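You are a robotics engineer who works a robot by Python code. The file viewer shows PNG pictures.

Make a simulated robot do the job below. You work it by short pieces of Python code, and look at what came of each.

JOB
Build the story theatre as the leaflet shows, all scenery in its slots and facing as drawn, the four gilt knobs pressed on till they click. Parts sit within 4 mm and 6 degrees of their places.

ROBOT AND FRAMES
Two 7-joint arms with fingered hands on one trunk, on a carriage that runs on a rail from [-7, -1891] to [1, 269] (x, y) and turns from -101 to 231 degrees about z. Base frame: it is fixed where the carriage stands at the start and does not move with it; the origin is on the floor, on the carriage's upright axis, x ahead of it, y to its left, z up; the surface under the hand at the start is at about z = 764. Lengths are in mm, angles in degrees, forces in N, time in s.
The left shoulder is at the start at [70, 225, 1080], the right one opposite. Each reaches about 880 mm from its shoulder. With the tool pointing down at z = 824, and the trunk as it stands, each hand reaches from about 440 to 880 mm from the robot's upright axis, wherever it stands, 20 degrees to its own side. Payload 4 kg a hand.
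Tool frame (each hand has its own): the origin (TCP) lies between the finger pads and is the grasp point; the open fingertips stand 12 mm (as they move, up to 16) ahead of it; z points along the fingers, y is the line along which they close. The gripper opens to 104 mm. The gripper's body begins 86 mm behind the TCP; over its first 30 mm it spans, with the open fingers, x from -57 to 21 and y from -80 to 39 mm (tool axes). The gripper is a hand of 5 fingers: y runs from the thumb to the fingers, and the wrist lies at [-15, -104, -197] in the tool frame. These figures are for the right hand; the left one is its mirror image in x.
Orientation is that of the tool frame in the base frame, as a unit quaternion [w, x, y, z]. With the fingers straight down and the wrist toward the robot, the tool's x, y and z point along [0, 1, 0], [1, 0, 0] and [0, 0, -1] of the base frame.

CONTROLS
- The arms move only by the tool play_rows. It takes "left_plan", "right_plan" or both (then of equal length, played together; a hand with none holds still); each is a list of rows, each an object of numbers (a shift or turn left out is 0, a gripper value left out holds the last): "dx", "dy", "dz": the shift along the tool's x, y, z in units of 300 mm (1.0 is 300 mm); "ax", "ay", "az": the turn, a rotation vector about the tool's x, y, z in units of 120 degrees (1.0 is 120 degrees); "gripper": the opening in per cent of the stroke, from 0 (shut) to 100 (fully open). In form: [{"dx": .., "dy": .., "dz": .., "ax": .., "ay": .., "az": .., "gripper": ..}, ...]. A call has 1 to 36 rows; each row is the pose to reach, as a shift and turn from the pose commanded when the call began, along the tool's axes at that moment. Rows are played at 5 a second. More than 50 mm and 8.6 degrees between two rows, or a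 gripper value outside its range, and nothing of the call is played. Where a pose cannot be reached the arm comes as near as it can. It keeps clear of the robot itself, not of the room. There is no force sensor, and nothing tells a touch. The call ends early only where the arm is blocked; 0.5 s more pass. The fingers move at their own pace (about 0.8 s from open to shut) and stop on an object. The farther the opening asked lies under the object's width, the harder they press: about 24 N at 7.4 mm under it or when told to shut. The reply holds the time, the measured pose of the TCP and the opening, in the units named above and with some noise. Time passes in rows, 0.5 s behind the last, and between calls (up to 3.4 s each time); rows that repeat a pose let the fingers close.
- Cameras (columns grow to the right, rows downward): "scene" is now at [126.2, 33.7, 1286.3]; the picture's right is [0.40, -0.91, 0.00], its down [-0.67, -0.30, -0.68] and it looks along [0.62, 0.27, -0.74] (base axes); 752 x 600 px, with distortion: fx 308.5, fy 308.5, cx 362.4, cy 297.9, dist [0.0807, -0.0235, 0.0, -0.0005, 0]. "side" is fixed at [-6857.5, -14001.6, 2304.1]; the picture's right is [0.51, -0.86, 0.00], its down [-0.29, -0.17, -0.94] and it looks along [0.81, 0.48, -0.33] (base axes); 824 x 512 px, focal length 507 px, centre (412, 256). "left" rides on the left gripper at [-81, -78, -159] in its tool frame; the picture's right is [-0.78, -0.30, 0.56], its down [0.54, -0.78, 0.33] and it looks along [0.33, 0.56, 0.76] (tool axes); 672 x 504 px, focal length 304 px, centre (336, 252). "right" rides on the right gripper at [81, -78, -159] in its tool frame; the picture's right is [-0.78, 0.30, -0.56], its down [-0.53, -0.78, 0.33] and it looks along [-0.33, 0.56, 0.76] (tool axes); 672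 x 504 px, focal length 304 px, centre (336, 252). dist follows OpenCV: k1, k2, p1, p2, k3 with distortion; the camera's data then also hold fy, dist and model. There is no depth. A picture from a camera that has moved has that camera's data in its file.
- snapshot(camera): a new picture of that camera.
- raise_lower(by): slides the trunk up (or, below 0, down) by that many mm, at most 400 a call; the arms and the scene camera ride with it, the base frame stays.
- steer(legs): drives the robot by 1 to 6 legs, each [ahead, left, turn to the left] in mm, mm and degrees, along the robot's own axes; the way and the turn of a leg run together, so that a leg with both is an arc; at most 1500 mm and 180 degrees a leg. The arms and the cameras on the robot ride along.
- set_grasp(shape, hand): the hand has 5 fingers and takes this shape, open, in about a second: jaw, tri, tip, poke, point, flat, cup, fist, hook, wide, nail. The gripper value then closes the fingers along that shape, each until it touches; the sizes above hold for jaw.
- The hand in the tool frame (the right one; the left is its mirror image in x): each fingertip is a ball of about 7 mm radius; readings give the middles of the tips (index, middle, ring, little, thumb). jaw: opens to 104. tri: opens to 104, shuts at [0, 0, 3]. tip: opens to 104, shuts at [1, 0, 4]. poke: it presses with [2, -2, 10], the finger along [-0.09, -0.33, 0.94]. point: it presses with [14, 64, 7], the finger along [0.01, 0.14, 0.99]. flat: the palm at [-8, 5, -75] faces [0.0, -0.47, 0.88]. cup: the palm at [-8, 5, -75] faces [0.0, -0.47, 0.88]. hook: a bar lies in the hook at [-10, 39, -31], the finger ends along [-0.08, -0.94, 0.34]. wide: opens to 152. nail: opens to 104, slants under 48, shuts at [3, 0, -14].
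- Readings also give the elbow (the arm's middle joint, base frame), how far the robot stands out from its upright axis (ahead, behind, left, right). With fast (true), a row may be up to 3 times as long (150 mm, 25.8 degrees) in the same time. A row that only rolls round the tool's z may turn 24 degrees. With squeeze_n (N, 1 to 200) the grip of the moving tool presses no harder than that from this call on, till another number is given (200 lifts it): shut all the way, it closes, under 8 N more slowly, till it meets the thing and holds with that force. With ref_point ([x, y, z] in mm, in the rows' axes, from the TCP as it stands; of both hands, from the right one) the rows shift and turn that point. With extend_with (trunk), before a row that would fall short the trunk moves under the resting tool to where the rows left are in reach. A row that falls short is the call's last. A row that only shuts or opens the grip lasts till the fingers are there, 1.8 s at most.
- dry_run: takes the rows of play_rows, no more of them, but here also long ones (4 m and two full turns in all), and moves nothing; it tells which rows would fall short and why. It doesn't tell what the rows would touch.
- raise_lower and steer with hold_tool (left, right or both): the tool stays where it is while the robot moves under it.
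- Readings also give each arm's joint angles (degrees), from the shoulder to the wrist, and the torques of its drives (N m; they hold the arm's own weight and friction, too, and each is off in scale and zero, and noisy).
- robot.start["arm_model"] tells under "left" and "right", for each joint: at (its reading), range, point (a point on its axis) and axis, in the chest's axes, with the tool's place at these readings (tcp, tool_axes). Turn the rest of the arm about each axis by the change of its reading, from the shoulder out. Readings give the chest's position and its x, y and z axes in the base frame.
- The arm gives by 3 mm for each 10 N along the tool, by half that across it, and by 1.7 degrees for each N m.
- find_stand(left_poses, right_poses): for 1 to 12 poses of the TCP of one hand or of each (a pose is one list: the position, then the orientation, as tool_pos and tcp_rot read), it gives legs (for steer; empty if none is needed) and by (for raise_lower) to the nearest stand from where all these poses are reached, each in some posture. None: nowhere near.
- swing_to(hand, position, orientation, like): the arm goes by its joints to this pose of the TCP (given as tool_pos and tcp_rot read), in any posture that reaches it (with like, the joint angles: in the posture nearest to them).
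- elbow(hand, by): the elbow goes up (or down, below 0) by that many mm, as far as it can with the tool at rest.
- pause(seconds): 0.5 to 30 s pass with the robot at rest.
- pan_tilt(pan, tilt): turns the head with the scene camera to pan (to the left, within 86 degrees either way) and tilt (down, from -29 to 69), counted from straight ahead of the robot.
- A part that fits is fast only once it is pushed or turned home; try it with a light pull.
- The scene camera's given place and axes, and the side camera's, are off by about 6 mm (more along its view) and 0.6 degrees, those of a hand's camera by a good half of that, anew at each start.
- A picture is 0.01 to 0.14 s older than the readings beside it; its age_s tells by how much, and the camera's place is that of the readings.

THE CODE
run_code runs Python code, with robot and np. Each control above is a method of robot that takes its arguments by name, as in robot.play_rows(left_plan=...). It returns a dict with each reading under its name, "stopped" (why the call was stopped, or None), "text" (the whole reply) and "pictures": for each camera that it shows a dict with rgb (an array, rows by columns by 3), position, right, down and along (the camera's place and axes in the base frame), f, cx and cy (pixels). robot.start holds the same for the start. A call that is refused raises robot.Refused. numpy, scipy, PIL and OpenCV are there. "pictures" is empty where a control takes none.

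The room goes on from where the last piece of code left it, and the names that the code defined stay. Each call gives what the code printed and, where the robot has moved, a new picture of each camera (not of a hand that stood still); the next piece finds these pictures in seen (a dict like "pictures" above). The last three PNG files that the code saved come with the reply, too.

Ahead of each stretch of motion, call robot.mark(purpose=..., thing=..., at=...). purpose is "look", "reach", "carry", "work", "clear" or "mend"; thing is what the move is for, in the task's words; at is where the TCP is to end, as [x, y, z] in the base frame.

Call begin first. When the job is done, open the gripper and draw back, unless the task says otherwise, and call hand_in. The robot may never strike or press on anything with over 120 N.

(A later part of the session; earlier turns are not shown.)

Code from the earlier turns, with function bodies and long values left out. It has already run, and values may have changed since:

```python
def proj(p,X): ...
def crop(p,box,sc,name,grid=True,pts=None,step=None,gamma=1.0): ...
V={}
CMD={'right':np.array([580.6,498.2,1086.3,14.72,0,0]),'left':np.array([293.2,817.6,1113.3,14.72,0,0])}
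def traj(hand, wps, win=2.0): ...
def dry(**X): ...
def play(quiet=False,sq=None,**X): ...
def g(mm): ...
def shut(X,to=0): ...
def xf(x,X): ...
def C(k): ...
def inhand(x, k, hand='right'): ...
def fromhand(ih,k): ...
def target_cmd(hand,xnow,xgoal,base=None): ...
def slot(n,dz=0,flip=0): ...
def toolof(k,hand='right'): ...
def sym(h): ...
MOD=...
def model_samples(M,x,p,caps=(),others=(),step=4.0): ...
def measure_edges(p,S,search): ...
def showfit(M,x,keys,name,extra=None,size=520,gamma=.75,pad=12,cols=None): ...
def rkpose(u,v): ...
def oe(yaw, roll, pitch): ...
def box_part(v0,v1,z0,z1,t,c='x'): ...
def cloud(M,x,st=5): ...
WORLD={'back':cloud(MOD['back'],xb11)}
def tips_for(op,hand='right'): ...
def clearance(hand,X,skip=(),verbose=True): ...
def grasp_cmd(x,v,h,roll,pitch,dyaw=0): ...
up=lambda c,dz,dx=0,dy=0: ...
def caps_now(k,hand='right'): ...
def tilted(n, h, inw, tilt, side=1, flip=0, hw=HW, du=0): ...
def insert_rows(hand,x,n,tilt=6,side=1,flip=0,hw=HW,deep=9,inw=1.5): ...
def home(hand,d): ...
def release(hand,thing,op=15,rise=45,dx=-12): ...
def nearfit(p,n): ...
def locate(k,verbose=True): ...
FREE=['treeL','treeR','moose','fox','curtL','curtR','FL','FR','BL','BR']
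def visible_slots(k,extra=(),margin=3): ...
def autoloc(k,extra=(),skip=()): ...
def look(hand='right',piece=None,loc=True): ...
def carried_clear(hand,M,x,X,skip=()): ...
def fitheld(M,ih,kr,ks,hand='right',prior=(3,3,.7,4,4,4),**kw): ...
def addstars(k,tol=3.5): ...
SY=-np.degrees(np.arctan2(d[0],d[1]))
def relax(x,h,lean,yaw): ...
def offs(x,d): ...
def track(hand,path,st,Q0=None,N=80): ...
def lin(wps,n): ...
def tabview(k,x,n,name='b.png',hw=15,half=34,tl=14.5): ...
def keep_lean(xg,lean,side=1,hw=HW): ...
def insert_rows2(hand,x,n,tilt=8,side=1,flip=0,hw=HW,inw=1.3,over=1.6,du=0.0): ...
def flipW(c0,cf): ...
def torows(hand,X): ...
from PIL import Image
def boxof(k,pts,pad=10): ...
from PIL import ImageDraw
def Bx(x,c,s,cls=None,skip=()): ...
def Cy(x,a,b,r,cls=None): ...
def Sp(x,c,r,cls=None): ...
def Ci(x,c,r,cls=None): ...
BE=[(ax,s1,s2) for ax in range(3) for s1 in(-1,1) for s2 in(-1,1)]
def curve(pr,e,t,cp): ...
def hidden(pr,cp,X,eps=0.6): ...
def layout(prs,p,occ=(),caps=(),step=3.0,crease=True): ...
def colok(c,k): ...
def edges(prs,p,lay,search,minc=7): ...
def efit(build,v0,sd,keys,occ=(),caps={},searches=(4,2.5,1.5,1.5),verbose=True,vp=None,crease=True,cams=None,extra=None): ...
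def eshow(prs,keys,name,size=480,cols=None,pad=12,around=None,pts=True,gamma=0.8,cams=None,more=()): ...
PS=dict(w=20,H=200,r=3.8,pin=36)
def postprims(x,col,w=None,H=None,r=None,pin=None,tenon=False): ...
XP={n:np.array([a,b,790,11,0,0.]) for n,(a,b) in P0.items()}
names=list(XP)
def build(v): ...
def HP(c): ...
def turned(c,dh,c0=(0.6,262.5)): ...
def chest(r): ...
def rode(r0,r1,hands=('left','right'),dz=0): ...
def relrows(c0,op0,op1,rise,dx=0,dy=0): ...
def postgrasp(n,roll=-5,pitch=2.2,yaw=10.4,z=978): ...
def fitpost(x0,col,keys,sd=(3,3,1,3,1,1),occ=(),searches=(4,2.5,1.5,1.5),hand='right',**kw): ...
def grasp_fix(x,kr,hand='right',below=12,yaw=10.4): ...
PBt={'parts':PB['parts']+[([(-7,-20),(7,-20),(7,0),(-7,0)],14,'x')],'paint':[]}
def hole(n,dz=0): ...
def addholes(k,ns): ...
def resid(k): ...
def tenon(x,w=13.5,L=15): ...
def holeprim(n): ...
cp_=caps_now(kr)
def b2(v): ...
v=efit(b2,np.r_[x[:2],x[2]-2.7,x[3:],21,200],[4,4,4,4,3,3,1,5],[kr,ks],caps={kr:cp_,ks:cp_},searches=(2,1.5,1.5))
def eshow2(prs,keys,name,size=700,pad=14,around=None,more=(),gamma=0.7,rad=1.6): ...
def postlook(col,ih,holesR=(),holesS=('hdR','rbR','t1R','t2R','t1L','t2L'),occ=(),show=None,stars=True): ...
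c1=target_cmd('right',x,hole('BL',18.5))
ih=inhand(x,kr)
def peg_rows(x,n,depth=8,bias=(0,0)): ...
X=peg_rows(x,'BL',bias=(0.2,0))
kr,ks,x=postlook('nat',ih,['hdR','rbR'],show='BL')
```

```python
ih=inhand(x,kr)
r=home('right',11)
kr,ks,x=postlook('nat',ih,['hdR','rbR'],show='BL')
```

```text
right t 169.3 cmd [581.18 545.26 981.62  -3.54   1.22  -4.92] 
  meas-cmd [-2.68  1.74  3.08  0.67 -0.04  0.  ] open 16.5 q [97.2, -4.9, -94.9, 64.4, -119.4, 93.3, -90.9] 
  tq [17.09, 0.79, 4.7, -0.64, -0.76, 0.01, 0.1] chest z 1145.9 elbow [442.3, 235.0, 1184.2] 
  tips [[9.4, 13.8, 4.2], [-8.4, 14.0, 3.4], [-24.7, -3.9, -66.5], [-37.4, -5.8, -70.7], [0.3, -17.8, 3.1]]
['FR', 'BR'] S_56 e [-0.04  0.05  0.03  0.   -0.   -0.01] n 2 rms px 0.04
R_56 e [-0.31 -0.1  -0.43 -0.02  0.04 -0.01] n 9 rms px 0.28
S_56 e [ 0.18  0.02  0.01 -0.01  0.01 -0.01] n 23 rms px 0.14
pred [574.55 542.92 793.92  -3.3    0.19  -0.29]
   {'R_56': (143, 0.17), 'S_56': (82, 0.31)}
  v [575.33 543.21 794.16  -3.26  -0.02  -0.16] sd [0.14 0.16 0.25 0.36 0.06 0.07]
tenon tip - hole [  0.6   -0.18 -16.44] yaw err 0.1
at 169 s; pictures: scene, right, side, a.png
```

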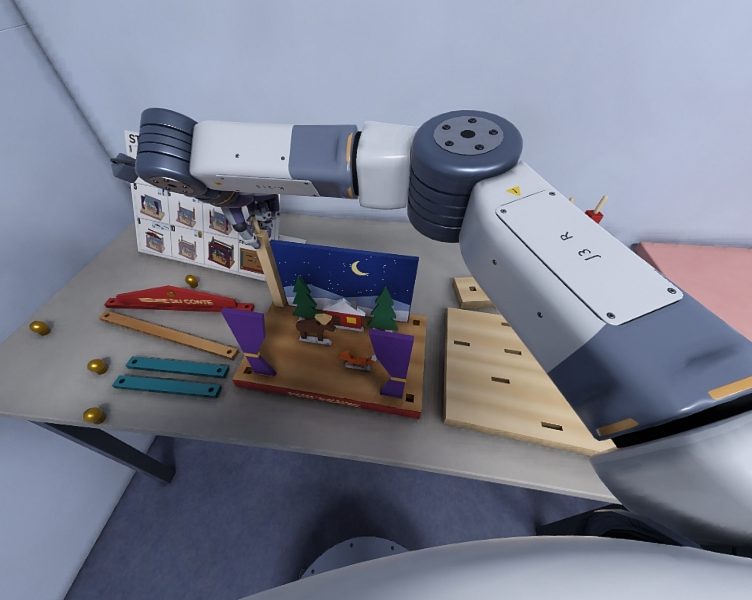

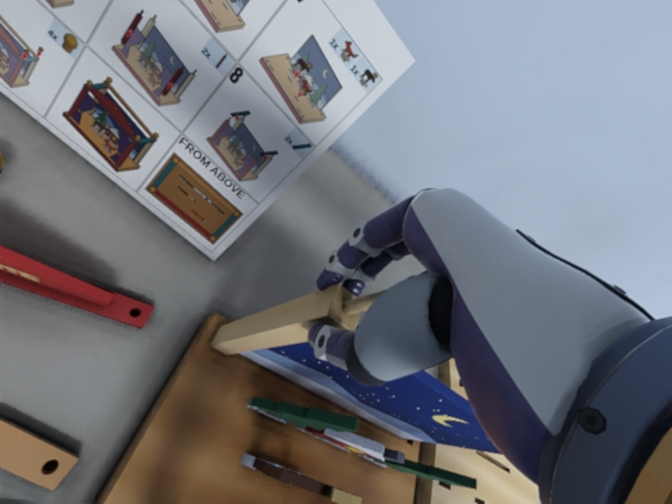

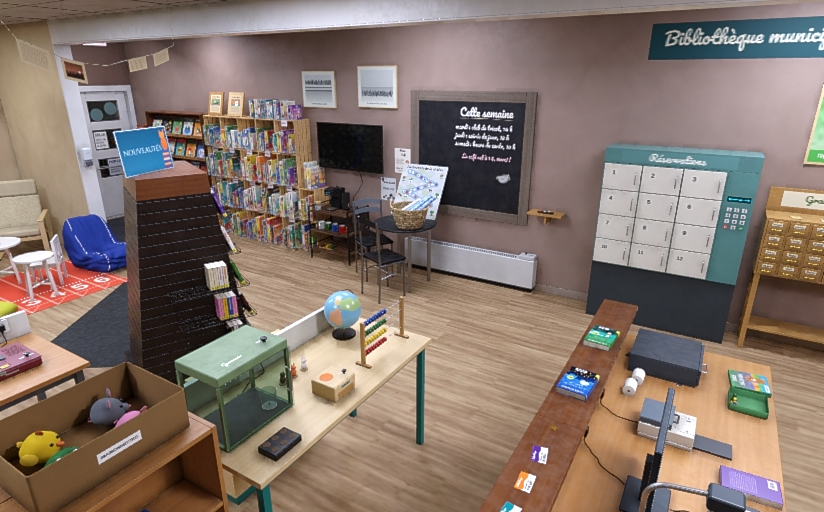

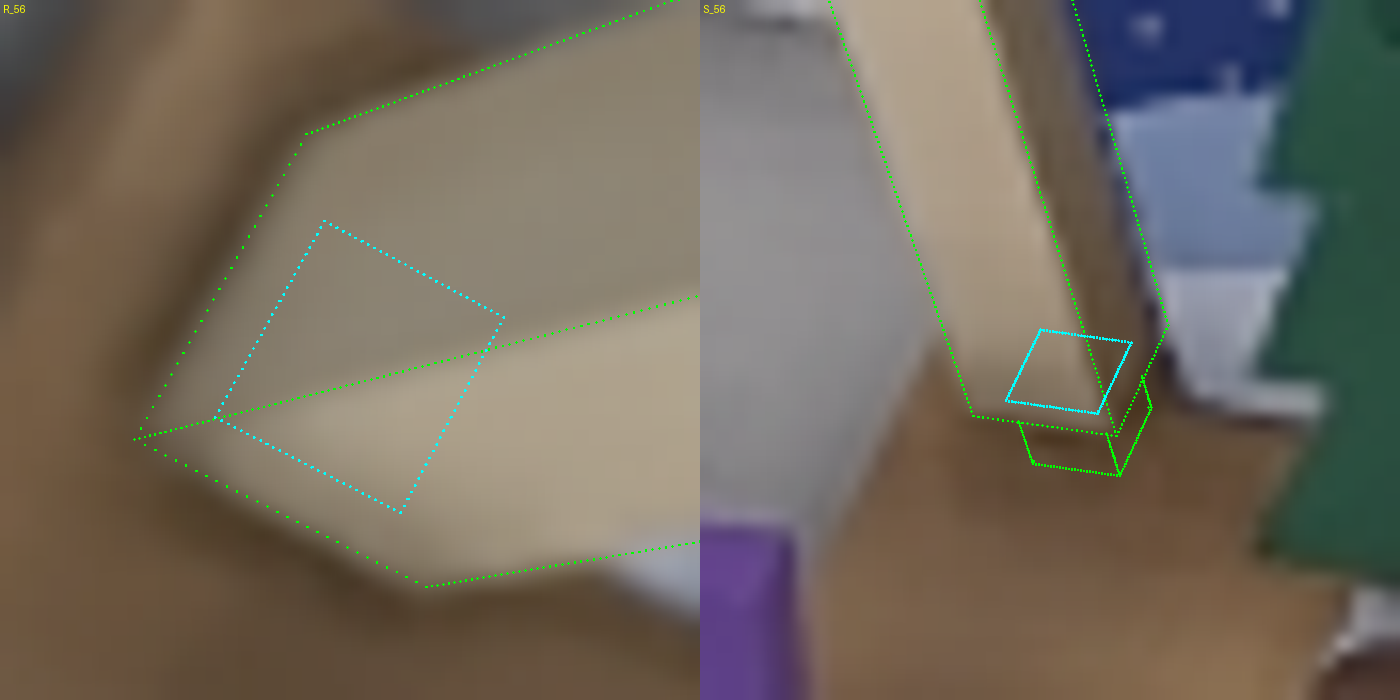

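```python
MOD['postbox']={'parts':[([(-11,0),(11,0),(11,200),(-11,200)],22,'x'),([(-4,200),(4,200),(4,235.5),(-4,235.5)],8,'x')],'paint':[]}
PB=MOD['postbox']; PBt={'parts':PB['parts']+[([(-7,-17),(7,-17),(7,0),(-7,0)],14,'x')],'paint':[]}
WORLD['pBL']=cloud(PB,hole('BL')); FREE.remove('BL')
for n in names: XP[n][2]=790.8
def postrel(c0,rise=34):
    X=traj('right',[(up(c0,2.0),g(28),2),(up(c0,3),g(36),1.0),(up(c0,14),g(38),9),(up(c0,rise),g(40),14)],win=1.0)
    X[0,6]=g(28); X[1,6]=g(35); X[2:,6]=np.maximum(X[2:,6],g(38)); return X
Xr=postrel(CMD['right']); print(np.round(Xr,1)); clearance('right',Xr)
gp=postgrasp('post3'); gp[:2]+=[-1.0,-0.8]; print(gp)
c1=Xr[-1,:6]
robot.mark(purpose='clear',thing='natural post',at=[float(v) for v in c1[:3]])
r=play(right=Xr,quiet=True)
W=[(np.r_[c1[0]+1,c1[1]-22,1046,c1[3:]],g(40),20),(np.array([610,380,1064,0,1.5,-5.]),g(40),44),(np.array([690,15,1068,10,2.2,-5.]),g(40),48),(up(gp,72),g(40),24),(up(gp,22),g(40),16)]
Xa=traj('right',W); print(np.round(Xa,1)); print(clearance('right',Xa))
d=dry(right=Xa)
```

```text
[[ 581.2  545.3  982.5   -3.5    1.2   -4.9   26.9]
 [ 581.2  545.3  983.9   -3.5    1.2   -4.9   33.7]
 [ 581.2  545.3  987.4   -3.5    1.2   -4.9   36.5]
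 [ 581.2  545.3  996.5   -3.5    1.2   -4.9   36.5]
 [ 581.2  545.3 1009.2   -3.5    1.2   -4.9   37.8]
 [ 581.2  545.3 1015.6   -3.5    1.2   -4.9   38.5]]
clearance (mm,row,part): {'back': (12.3, 0, 4), 'pBL': (-5.0, 0, 4)}
[700.01 -24.09 978.    10.59   2.19  -5.  ]
[[ 581.3  542.2 1019.9   -3.5    1.2   -4.9   38.5]
 [ 581.8  533.4 1031.7   -3.5    1.2   -4.9   38.5]
 [ 584.8  511.7 1044.4   -3.2    1.2   -4.9   38.5]
 [ 591.5  475.3 1052.    -2.4    1.3   -4.9   38.5]
 [ 599.8  432.5 1057.4   -1.3    1.4   -5.    38.5]
 [ 608.4  389.1 1062.    -0.2    1.5   -5.    38.5]
 [ 618.   343.8 1064.3    1.     1.6   -5.    38.5]
 [ 628.2  297.  1064.9    2.3    1.7   -5.    38.5]
 [ 638.4  250.2 1065.4    3.6    1.7   -5.    38.5]
 [ 648.7  203.4 1065.9    4.8    1.8   -5.    38.5]
 [ 659.   156.6 1066.4    6.1    1.9   -5.    38.5]
 [ 669.2  109.8 1067.     7.4    2.    -5.    38.5]
 [ 679.5   63.  1067.5    8.7    2.1   -5.    38.5]
 [ 688.5   22.6 1065.4    9.7    2.2   -5.    38.5]
 [ 695.2   -5.5 1058.4   10.3    2.2   -5.    38.5]
 [ 698.9  -19.8 1046.7   10.5    2.2   -5.    38.5]
 [ 700.   -24.1 1031.9   10.6    2.2   -5.    38.5]
 [ 700.   -24.1 1016.    10.6    2.2   -5.    38.5]
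 [ 700.   -24.1 1004.2   10.6    2.2   -5.    38.5]
 [ 700.   -24.1 1000.    10.6    2.2   -5.    38.5]]
clearance (mm,row,part): {'pBL': (7.3, 1, 4), 'post2': (29.8, 13, 0), 'post3': (7.0, 19, 0), 'post4': (19.5, 19, 8)}
{'back': (33.9, 0, 4), 'house': (168.7, 5, 4), 'treeR': (138.8, 7, 4), 'treeL': (104.9, 0, 4), 'fox': (249.8, 5, 4), 'moose': (177.3, 4, 4), 'curtR': (204.5, 6, 5), 'curtL': (139.7, 0, 5), 'pBL': (7.3, 1, 4), 'post2': (29.8, 13, 0), 'post3': (7.0, 19, 0), 'post4': (19.5, 19, 8)}
20 rows: every row is in reach
right fingertips at the last pose, as now bent (base frame): [[727.0, -10.0, 998.0], [730.0, -26.0, 1000.0], [696.0, -45.0, 1059.0], [697.0, -55.0, 1067.0], [675.0, -29.0, 998.0]]
at 172 s; pictures: scene, right, side
```

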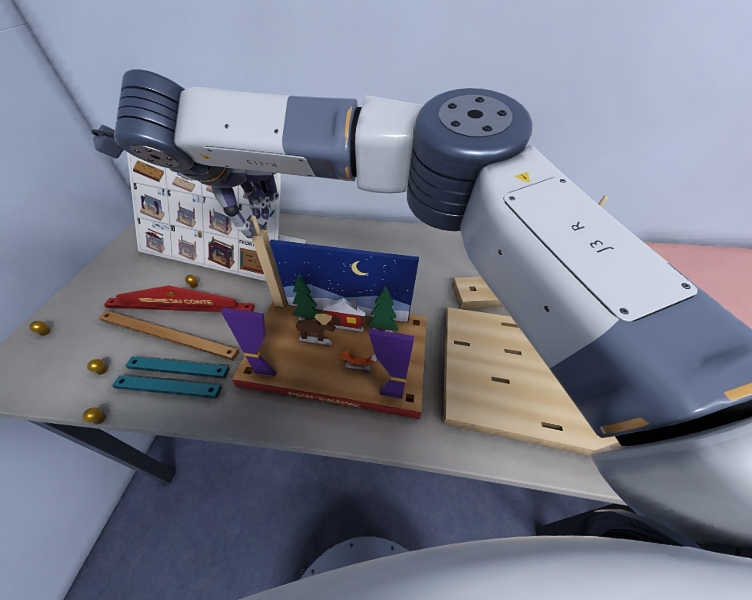

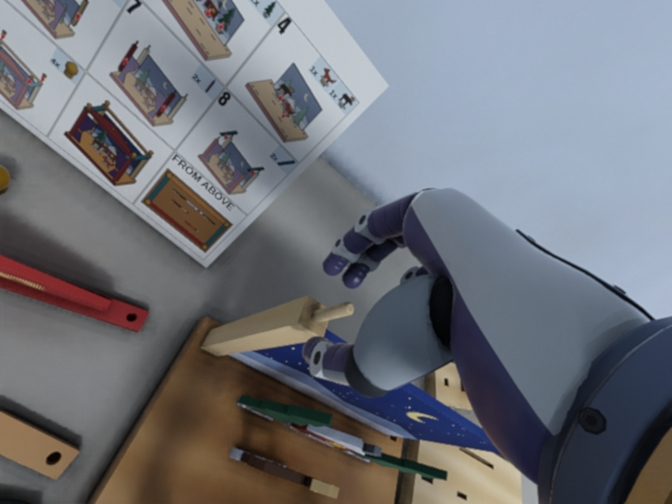

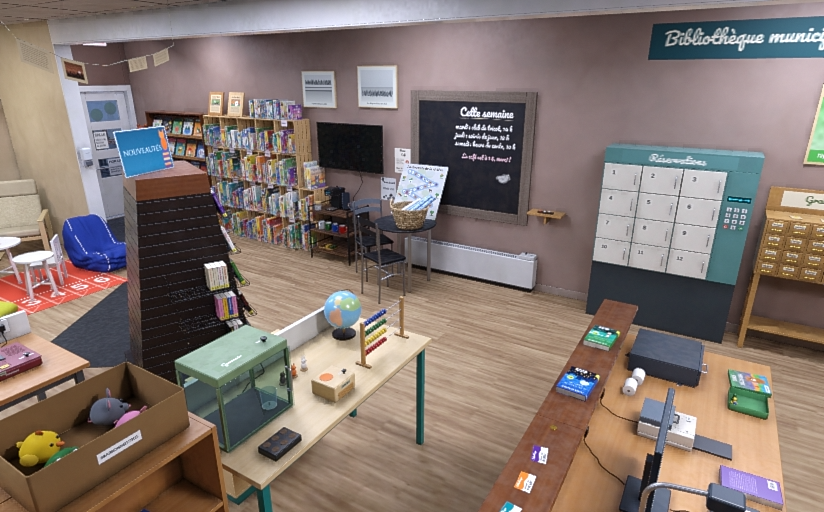

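```python
kr,ks=look('right')
for k,hs in ((kr,['hdR','rbR']),(ks,('hdR','rbR','t1R','t2R','t1L','t2L'))):
    addstars(k); addholes(k,hs); locate(k)
STD={}
STD['BL']=fitpost(hole('BL'),'nat',[kr,ks],sd=(.3,.3,.3,1,1,1))
robot.mark(purpose='reach',thing='natural post',at=[float(v) for v in gp[:3]])
r=play(right=Xa)
kr,ks=look('right')
oc=postprims(XP['post2'],'red')+postprims(XP['post4'],'red')
x=fitpost(XP['post3'],'nat',[kr],sd=(3,3,1,3,1,1),occ=oc,searches=(6,3,1.5,1.5))
eshow(postprims(x,'nat'),[kr,ks],'a.png',size=700,more=oc)
print(toolof(kr), xf(x,np.array([0,0,185.])))
gq=grasp_fix(x,kr); print(gq,gp)
```

```text
['FR', 'BR'] S_57 e [-0.07  0.04  0.04  0.   -0.   -0.01] n 2 rms px 0.04
R_57 e [ 0.27 -1.43 -0.13  0.02  0.05  0.02] n 9 rms px 0.43
S_57 e [ 0.16  0.01 -0.03 -0.    0.01 -0.01] n 22 rms px 0.14
   {'R_57': (161, 0.18), 'S_57': (87, 0.41)}
  v [575.03 543.42 794.54  -3.1   -0.13  -0.06] sd [0.12 0.14 0.2  0.38 0.05 0.06]
right t 175.8 cmd [ 700.01  -24.09 1000.     10.59    2.19   -5.  ] 
  meas-cmd [ 1.49  1.39  1.9   0.24  0.08 -0.26] open 39.4 q [95.5, 80.4, -88.4, 97.1, -110.4, 63.7, -152.4] 
  tq [9.76, -0.4, 7.63, 0.17, -0.48, -0.8, 0.11] chest z 1148.3 elbow [323.2, -211.4, 1155.5] 
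  tips [[8.8, 27.9, 3.5], [-8.1, 26.9, 3.8], [-25.4, -7.4, -55.1], [-36.0, -8.1, -60.6], [0.4, -27.8, 3.1]]
['FR', 'BR'] S_58 e [ 0.07 -0.01 -0.01 -0.   -0.   -0.  ] n 2 rms px 0.02
   {'R_58': (171, 0.24)}
  v [702.79 -24.   788.29   9.25   0.19   0.21] sd [0.23 0.19 0.53 0.4  0.09 0.1 ]
[ 701.55  -21.7  1001.08   10.67    2.07   -5.36] [[703.51 -24.57 973.29]]
[702.17 -26.58 975.2   10.59   2.19  -5.  ] [700.01 -24.09 978.    10.59   2.19  -5.  ]
at 176 s; pictures: scene, right, side, a.png
```

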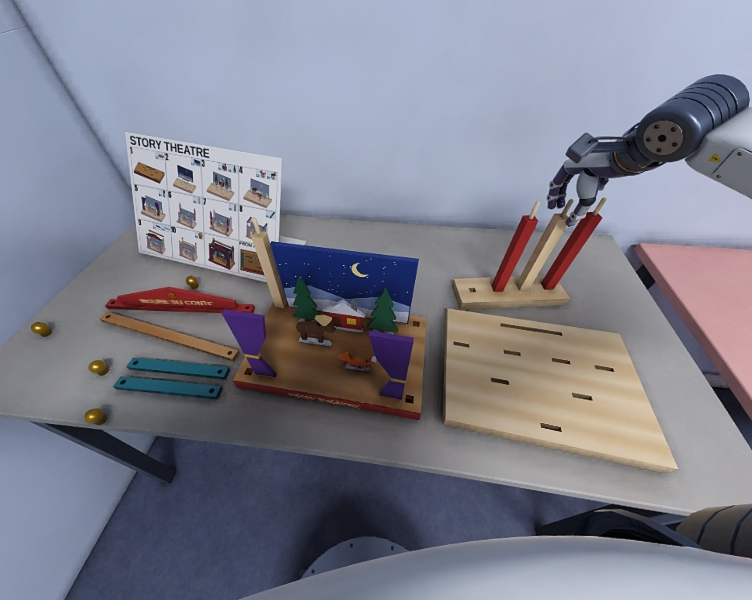

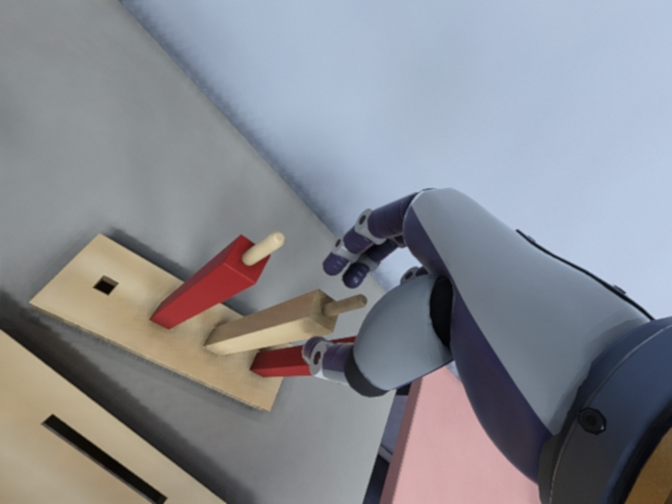

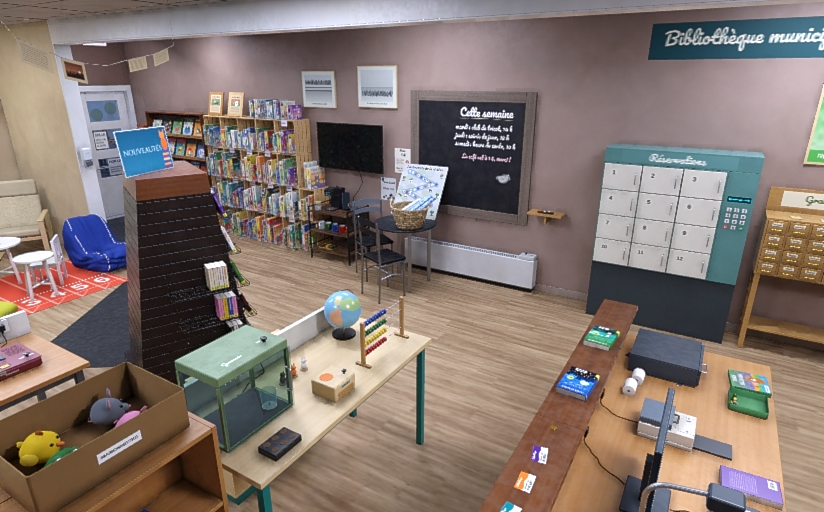

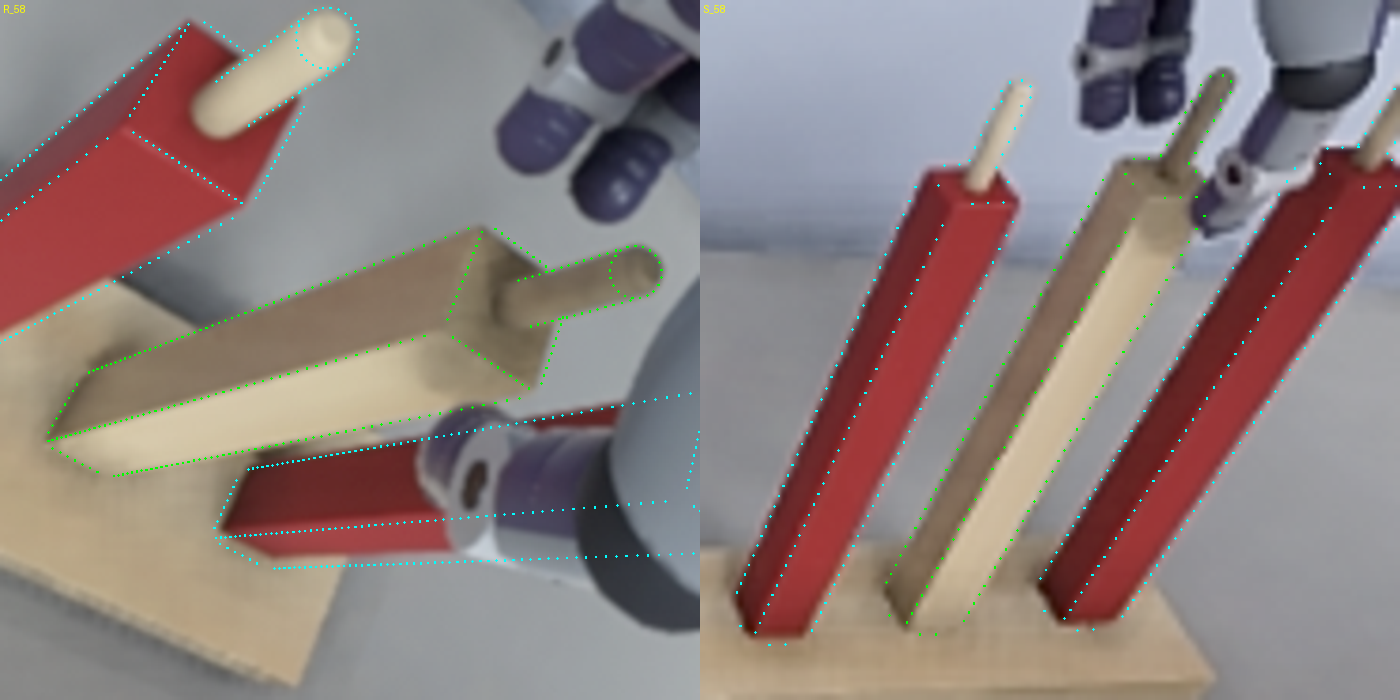

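```python
x=fitpost(np.r_[x[:2],790.6,x[3:]],'nat',[kr],sd=(3,3,.05,3,1,1),occ=oc,searches=(3,1.5,1.5))
gq=grasp_fix(x,kr); gq[0]+=0.3; print(gq)
X=traj('right',[(np.r_[gq[:2],gq[2]+12,gq[3:]],g(38),8),(gq,g(34),8)])
r=play(right=shut(X),sq=10)
kr,ks=look('right')
xs=fitpost(np.r_[x[:2],790.8,x[3:]],'nat',[kr],sd=(3,3,.05,3,2,2),occ=oc)
ih=inhand(xs,kr)
print(toolof(kr), xf(xs,np.array([0,0,185.])))
WORLD.pop('post3',None)
xg=hole('BR',22); xg[1]-=6
cf=target_cmd('right',xs,xg); print(cf)
c0=CMD['right'].copy()
W=[(up(c0,24,0),None,9),(up(c0,44,-10,0),None,16),(np.r_[640,-5,1030,8,cf[4:]],None,30),(np.r_[cf[0]+8,cf[1]-45,1026,cf[3:]],None,42),(up(cf,10,0,-4),None,22),(cf,None,8)]
Xb=traj('right',W); print(np.round(Xb,1))
print(clearance('right',Xb)); print(carried_clear('right',PBt,xs,Xb))
d=dry(right=Xb)
```

```text
{'R_58': (165, 0.32)}
  v [702.46 -23.7  790.59   9.3   -0.11  -0.11] sd [0.21 0.19 0.05 0.41 0.06 0.06]
[701.03 -25.43 977.5   10.59   2.19  -5.  ]
right t 178.6 cmd [701.03 -25.43 977.5   10.59   2.19  -5.  ] 
  meas-cmd [ 1.57  1.43  1.6   0.24  0.06 -0.42] open 18.8 q [93.0, 80.9, -89.4, 97.3, -111.7, 60.5, -151.3] 
  tq [10.39, 0.03, 7.7, 0.56, -0.48, -0.75, 0.04] chest z 1148.3 elbow [321.8, -213.1, 1152.2] 
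  tips [[9.0, 13.7, 4.0], [-8.6, 14.3, 3.0], [-25.6, -6.0, -59.9], [-36.4, -7.5, -66.5], [-0.4, -18.4, 1.7]]
['FR', 'BR'] S_59 e [ 0.05  0.05  0.01  0.   -0.01 -0.01] n 2 rms px 0.04
   {'R_59': (147, 0.28)}
  v [701.68 -24.65 790.79   8.87  -0.99  -0.19] sd [0.19 0.16 0.05 0.38 0.07 0.07]
[701.15 -24.25 978.84  10.78   2.09  -5.38] [[698.42 -24.52 975.76]]
[ 558.49  220.73 1003.29   -1.65    1.21   -4.78]
[[ 701.   -25.4  979.8   10.6    2.2   -5.     0. ]
 [ 701.   -25.4  986.4   10.6    2.2   -5.     0. ]
 [ 700.8  -25.4  995.5   10.6    2.2   -5.     0. ]
 [ 697.9  -25.4 1006.6   10.6    2.2   -5.     0. ]
 [ 687.3  -23.1 1018.    10.3    2.1   -5.     0. ]
 [ 666.3  -15.4 1025.5    9.3    1.7   -4.9    0. ]
 [ 642.3    3.2 1028.6    7.8    1.3   -4.8    0. ]
 [ 623.7   35.  1029.1    5.9    1.2   -4.8    0. ]
 [ 608.    73.7 1028.3    3.8    1.2   -4.8    0. ]
 [ 592.3  112.3 1027.4    1.7    1.2   -4.8    0. ]
 [ 577.   150.2 1026.3   -0.2    1.2   -4.8    0. ]
 [ 566.4  181.  1023.1   -1.4    1.2   -4.8    0. ]
 [ 561.2  202.9 1017.3   -1.6    1.2   -4.8    0. ]
 [ 558.9  215.8 1010.5   -1.6    1.2   -4.8    0. ]
 [ 558.5  220.  1005.2   -1.6    1.2   -4.8    0. ]
 [ 558.5  220.7 1003.3   -1.6    1.2   -4.8    0. ]]
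clearance (mm,row,part): {'back': (16.8, 15, 0), 'post2': (29.2, 5, 0), 'post4': (10.0, 0, 8)}
{'back': (16.8, 15, 0), 'post2': (29.2, 5, 0), 'post4': (10.0, 0, 8), 'treeR': (96.9, 15, 4), 'curtR': (142.0, 15, 6), 'house': (164.0, 15, 0), 'fox': (202.1, 15, 4), 'treeL': (237.0, 15, 0), 'moose': (213.0, 15, 0), 'pBL': (246.4, 15, 14), 'curtL': (223.2, 15, 14)}
carried clearance {'back': (8.6, 15), 'post2': (25.9, 5)}
{'back': (8.6, 15), 'post2': (25.9, 5), 'post4': (32.2, 2), 'house': (106.8, 15), 'treeR': (42.5, 15), 'treeL': (198.7, 15), 'fox': (133.9, 15), 'moose': (172.2, 15), 'curtR': (161.5, 15), 'curtL': (282.0, 15), 'pBL': (295.7, 15)}
16 rows: every row is in reach
right fingertips at the last pose, as now bent (base frame): [[573.0, 229.0, 1000.0], [572.0, 211.0, 1002.0], [550.0, 201.0, 1066.0], [549.0, 191.0, 1073.0], [541.0, 221.0, 1002.0]]
at 179 s; pictures: scene, right, side
```

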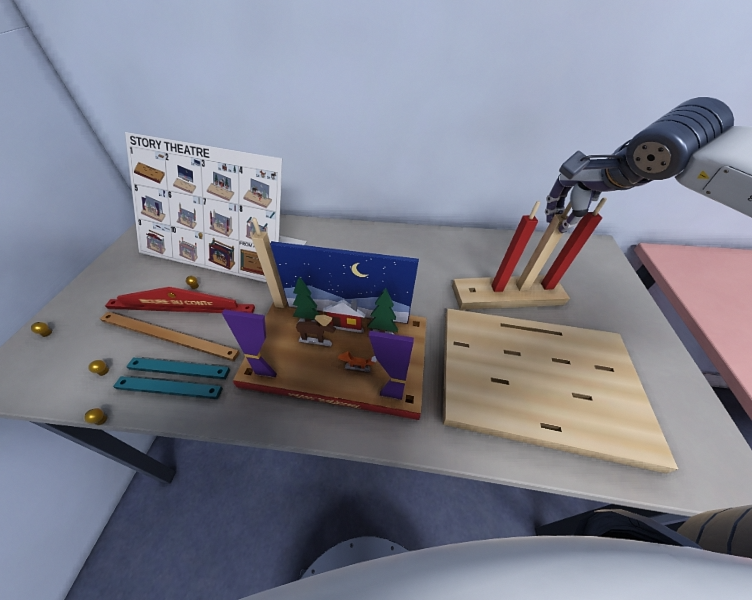

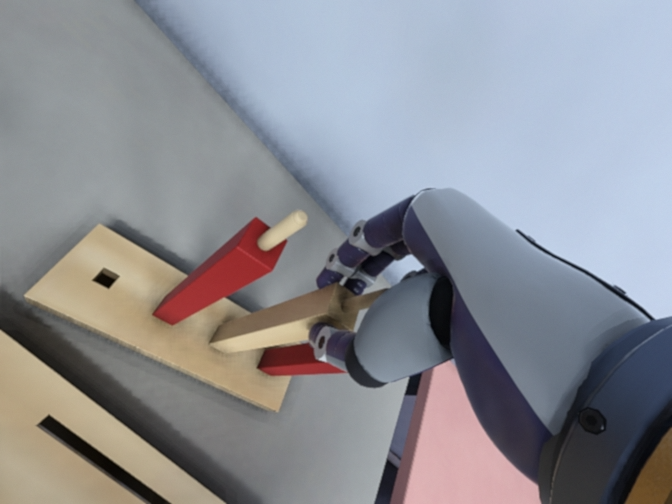

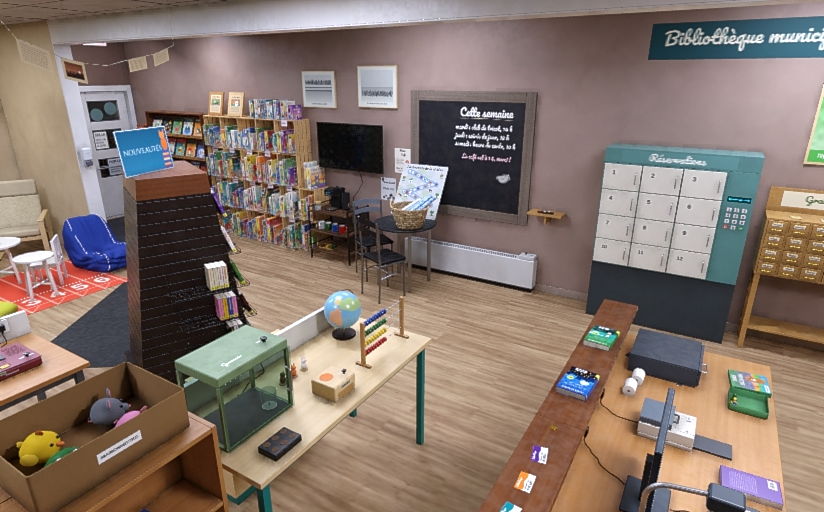

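```python
robot.mark(purpose='carry',thing='natural post',at=[float(v) for v in cf[:3]])
r=play(right=Xb)
kr,ks,x=postlook('nat',ih,[],show='BR')
eshow(postprims(x,'nat'),[kr,ks],'b.png',size=600,pad=20)
```

```text
right t 182.4 cmd [ 558.49  220.73 1003.29   -1.65    1.21   -4.78] 
  meas-cmd [ 0.21  0.37  0.61  0.17  0.32 -0.23] open 18.7 q [98.9, 52.5, -90.2, 123.9, -120.3, 97.6, -92.9] 
  tq [12.58, -0.79, 6.26, -0.68, -0.89, 0.14, 0.08] chest z 1146.5 elbow [434.9, -92.4, 1178.9] 
  tips [[9.0, 13.7, 4.0], [-8.6, 14.3, 3.0], [-25.3, -4.8, -65.1], [-36.9, -5.7, -70.6], [-0.4, -18.4, 1.7]]
['FR'] S_60 e [-0.03  0.05 -0.02  0.    0.    0.  ] n 1 rms px 0.0
R_60 e [ 0.46 -0.31  1.37  0.09 -0.04 -0.01] n 13 rms px 0.37
S_60 e [ 0.09 -0.13 -0.19  0.01  0.01 -0.03] n 20 rms px 0.14
pred [556.65 221.91 816.56  -3.28  -0.34   0.2 ]
   {'R_60': (148, 0.3), 'S_60': (57, 0.35)}
  v [556.16 220.36 815.52  -2.76  -0.12  -0.22] sd [0.16 0.19 0.36 0.36 0.08 0.08]
tenon tip - hole [ 0.09 -7.88  4.92] yaw err 0.6
at 182 s; pictures: scene, right, side, a.png, b.png
```

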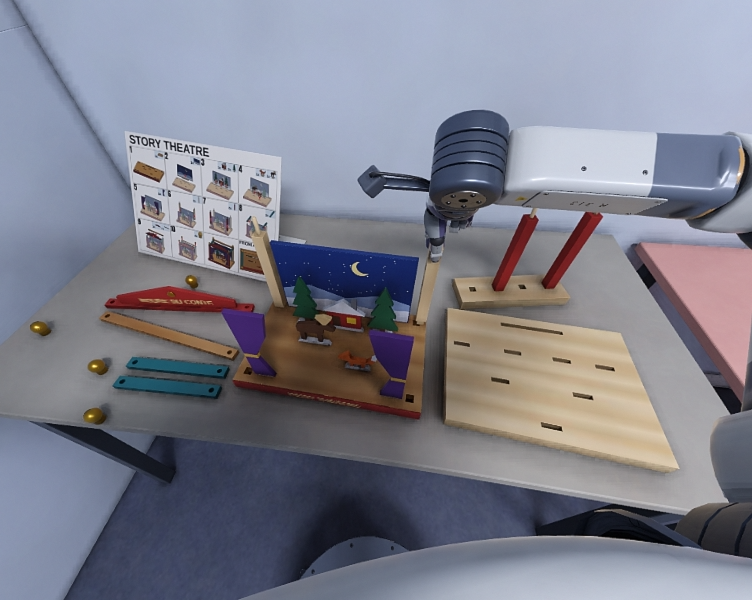

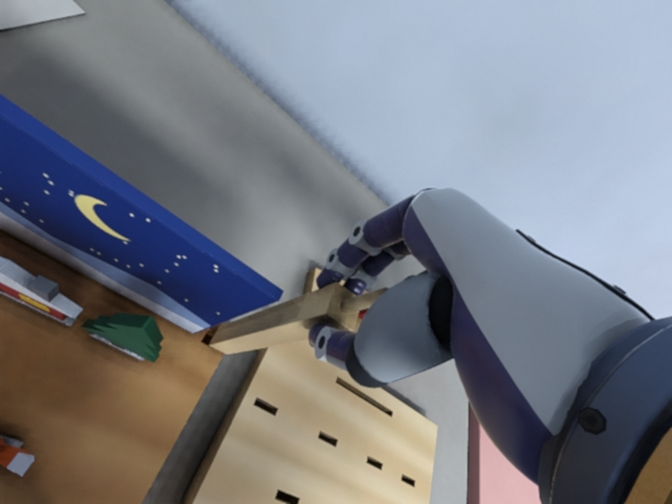

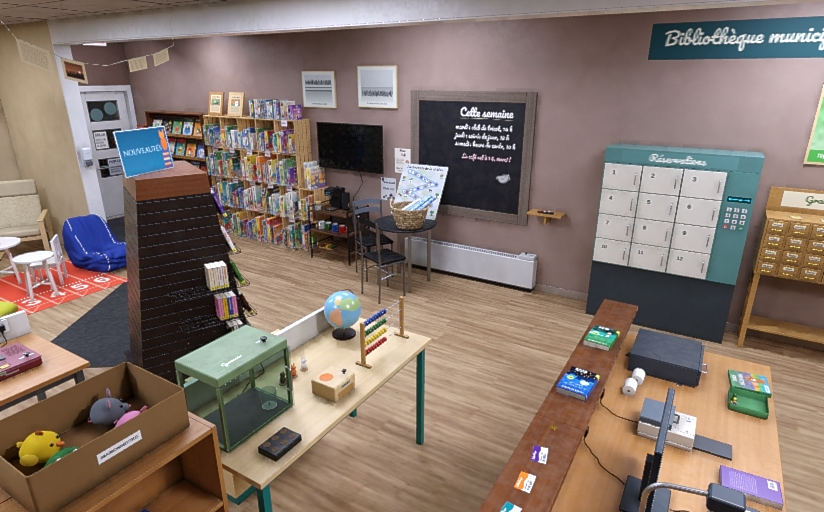

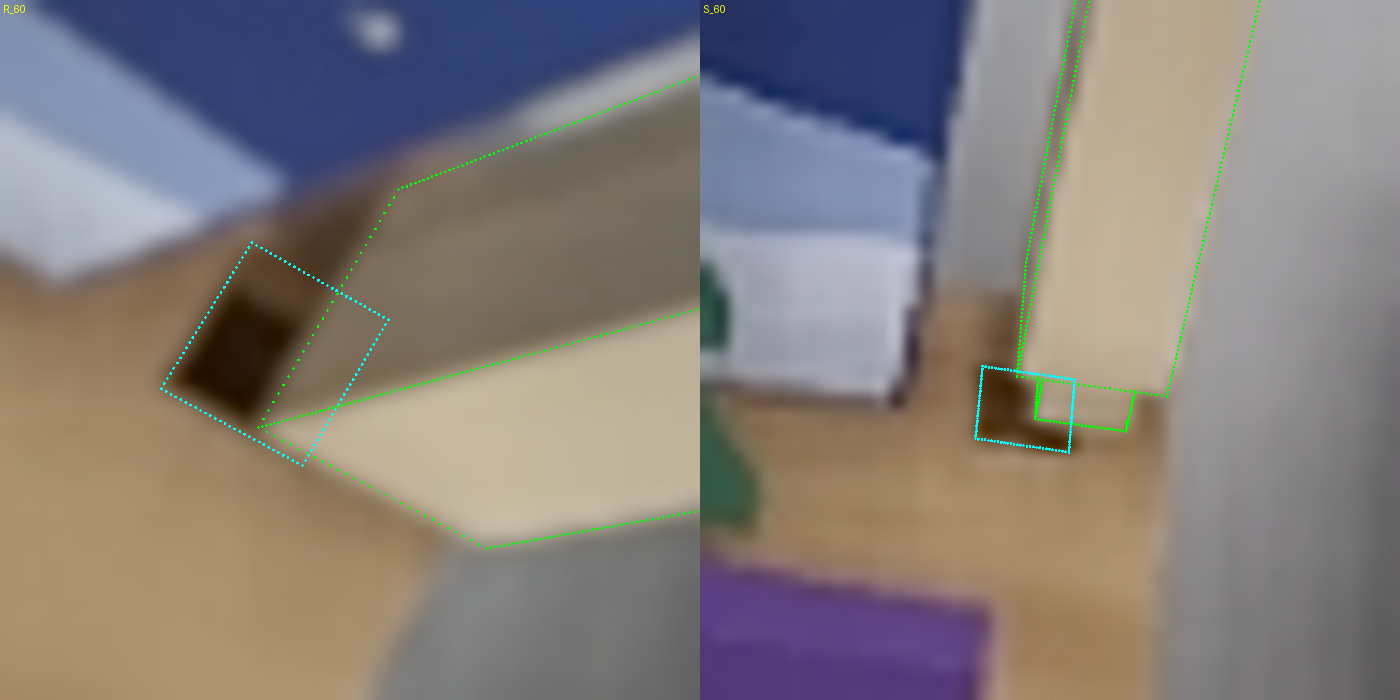

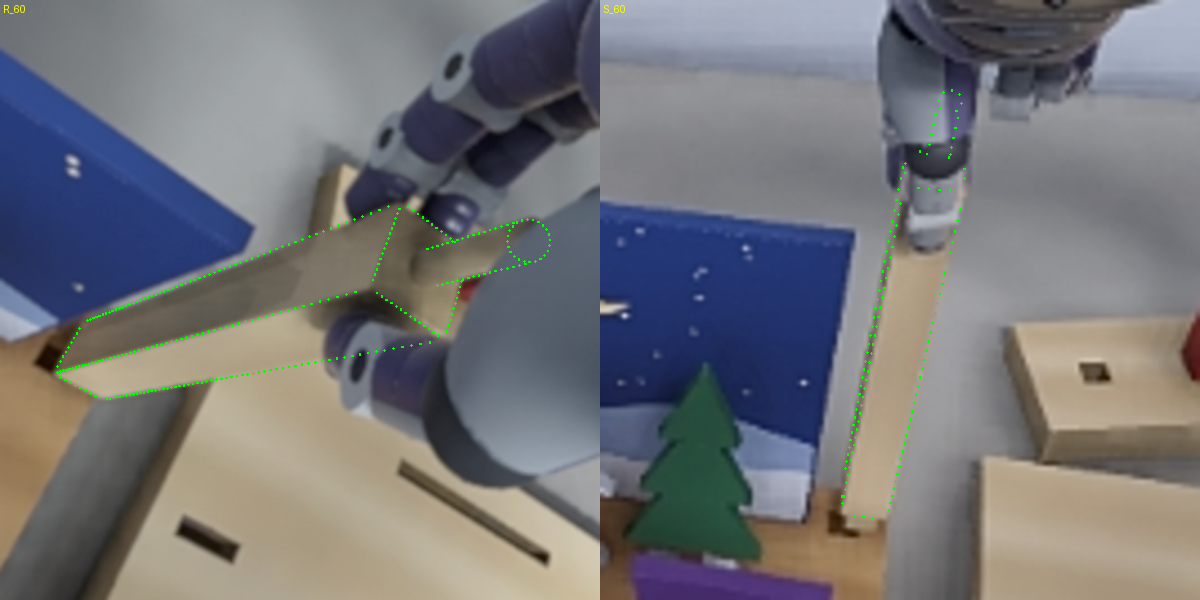

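```python
ih=inhand(x,kr)
xg=hole('BR',18.3); xg[1]-=0.3
c1=target_cmd('right',x,xg); print(c1-CMD['right'])
X=traj('right',[(c1,None,3,1.0)])
r=play(right=X)
kr,ks,x=postlook('nat',ih,[],show='BR')
```

```text
[ 0.31  6.75 -2.62 -0.61 -0.12  0.22]
right t 183.6 cmd [ 558.8   227.48 1000.67   -2.26    1.09   -4.56] 
  meas-cmd [ 0.6  -0.48 -0.47  0.45  0.36  0.12] open 17.5 q [100.3, 51.4, -91.8, 123.3, -119.6, 97.0, -91.2] 
  tq [13.75, -1.03, 6.5, -0.64, -0.8, 0.1, 0.02] chest z 1143.2 elbow [437.3, -89.7, 1184.8] 
  tips [[9.0, 13.7, 4.0], [-8.7, 13.2, 3.6], [-25.3, -3.6, -66.4], [-36.9, -5.7, -70.6], [-0.9, -18.4, 3.0]]
['FR'] S_61 e [-0.01 -0.04 -0.   -0.    0.   -0.  ] n 1 rms px 0.0
R_61 e [ 0.49 -0.81  1.36  0.03 -0.    0.01] n 14 rms px 0.4
S_61 e [-0.01 -0.14  0.03  0.    0.   -0.02] n 20 rms px 0.16
pred [555.57 228.67 812.88  -3.31   0.     0.31]
   {'R_61': (109, 0.15), 'S_61': (53, 0.25)}
  v [556.34 230.4  812.43  -1.16  -0.17   0.97] sd [0.16 0.21 0.34 0.37 0.08 0.09]
tenon tip - hole [0.29 2.49 1.83] yaw err 2.2
at 184 s; pictures: scene, right, side, a.png
```

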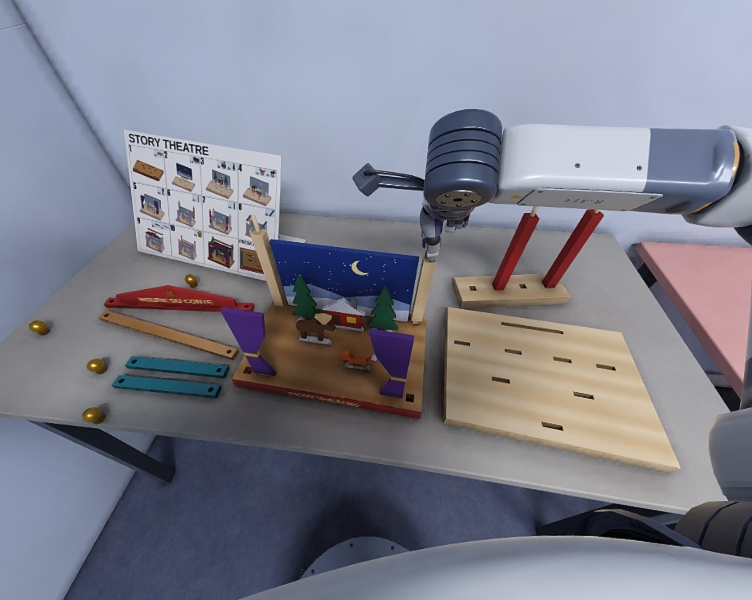

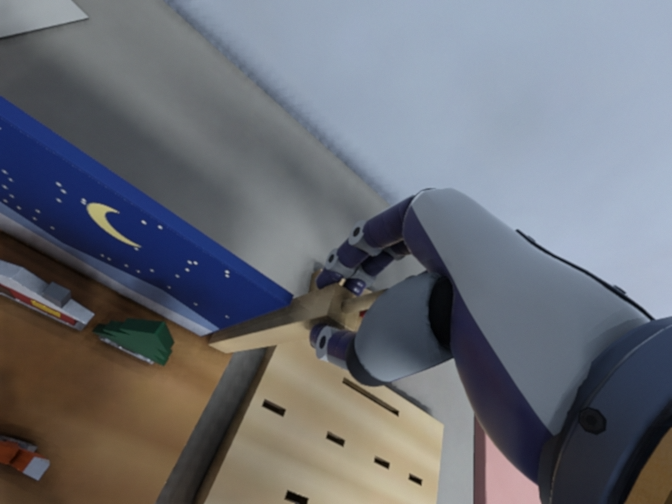

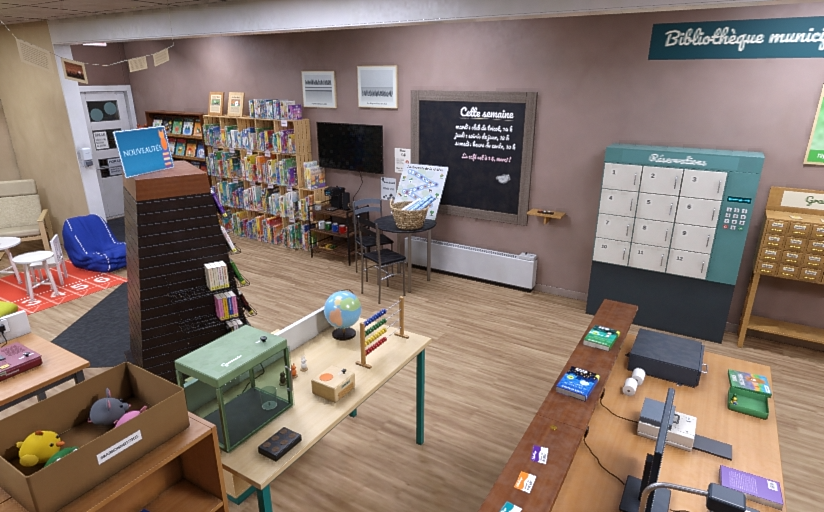

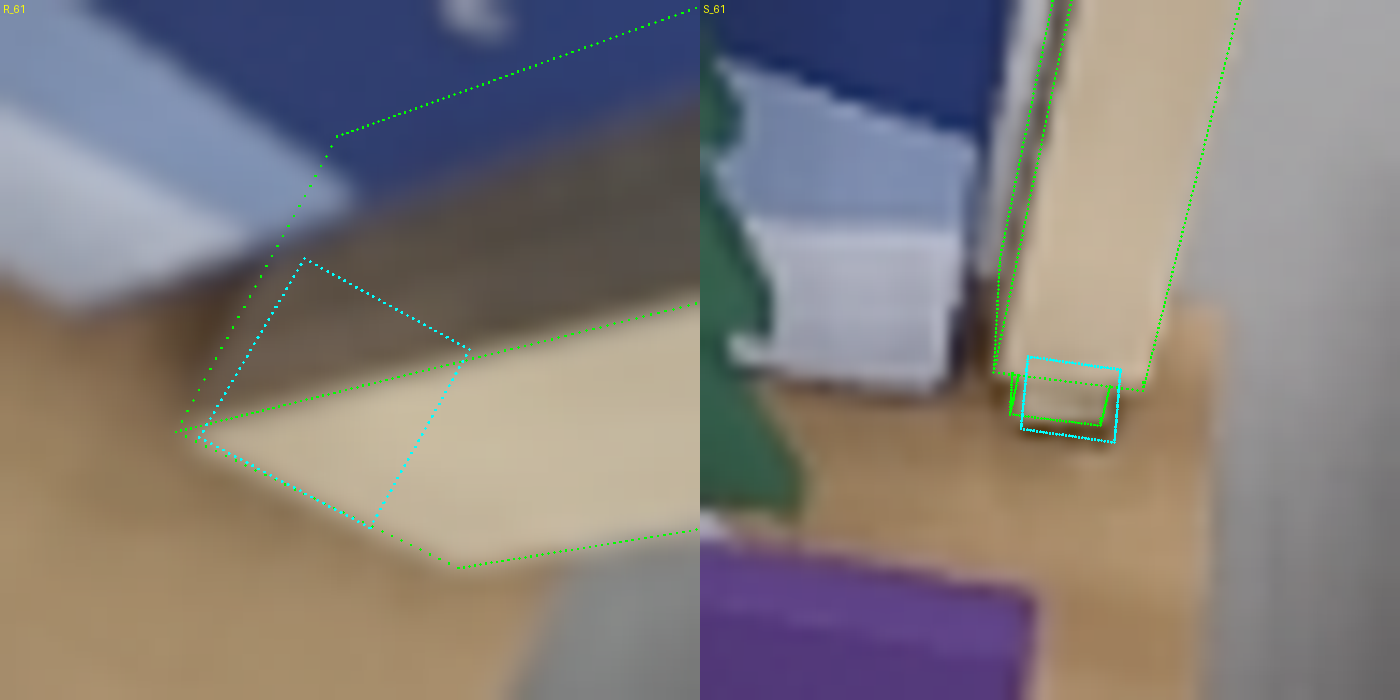

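```python
ims=[]
for k in ['R_60','R_61']:
    ims.append(Image.fromarray((255*(V[k]['rgb']/255.)**0.7).astype('uint8')).crop((195,280,375,370)).resize((1440,720),Image.BICUBIC))
W_=Image.new('RGB',(1440,1440)); W_.paste(ims[0],(0,0)); W_.paste(ims[1],(0,720)); 
d=ImageDraw.Draw(W_)
for u in range(200,375,10):
    for v_ in range(280,370,10):
        for o in (0,720): d.ellipse([(u-195+.5)*8-1,(v_-280+.5)*8-1+o,(u-195+.5)*8+1,(v_-280+.5)*8+1+o],fill=(0,255,255))
W_.save('a.png')
bk=[Bx(slot('back'),(0,0,92.5),(7.5,280,185),'occ')]
xa=fitpost(x,'nat',[kr],sd=(4,4,.3,4,3,3),searches=(2,1.5,1.5),occ=bk)
xb=fitpost(fromhand(ih,kr),'nat',[kr,ks],sd=(4,4,.6,1,3,3),searches=(3,1.5,1.5),occ=bk)
xc_=fitpost(xb,'nat',[ks],sd=(1,4,.6,1,1,3),searches=(2,1.5,1.5),occ=bk)
p=C(ks); u=np.ravel(proj(p,hole('BR')[:3])).astype(int)
crop(p,(u[0]-16,u[1]-18,u[0]+16,u[1]+10),30,'b.png',gamma=0.7)
```

```text
{'R_61': (109, 0.12)}
  v [556.27 230.54 812.36  -1.31  -0.13   1.03] sd [0.18 0.29 0.29 0.39 0.07 0.09]
   {'R_61': (111, 0.12), 'S_61': (54, 0.29)}
  v [556.35 230.36 812.42  -1.4   -0.17   0.97] sd [0.16 0.21 0.34 0.35 0.08 0.09]
   {'S_61': (0, 0)}
  v [556.35 230.36 812.42  -1.4   -0.17   0.97] sd [1.  4.  0.6 1.  1.  3. ]
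at 184 s; pictures: a.png, b.png
```

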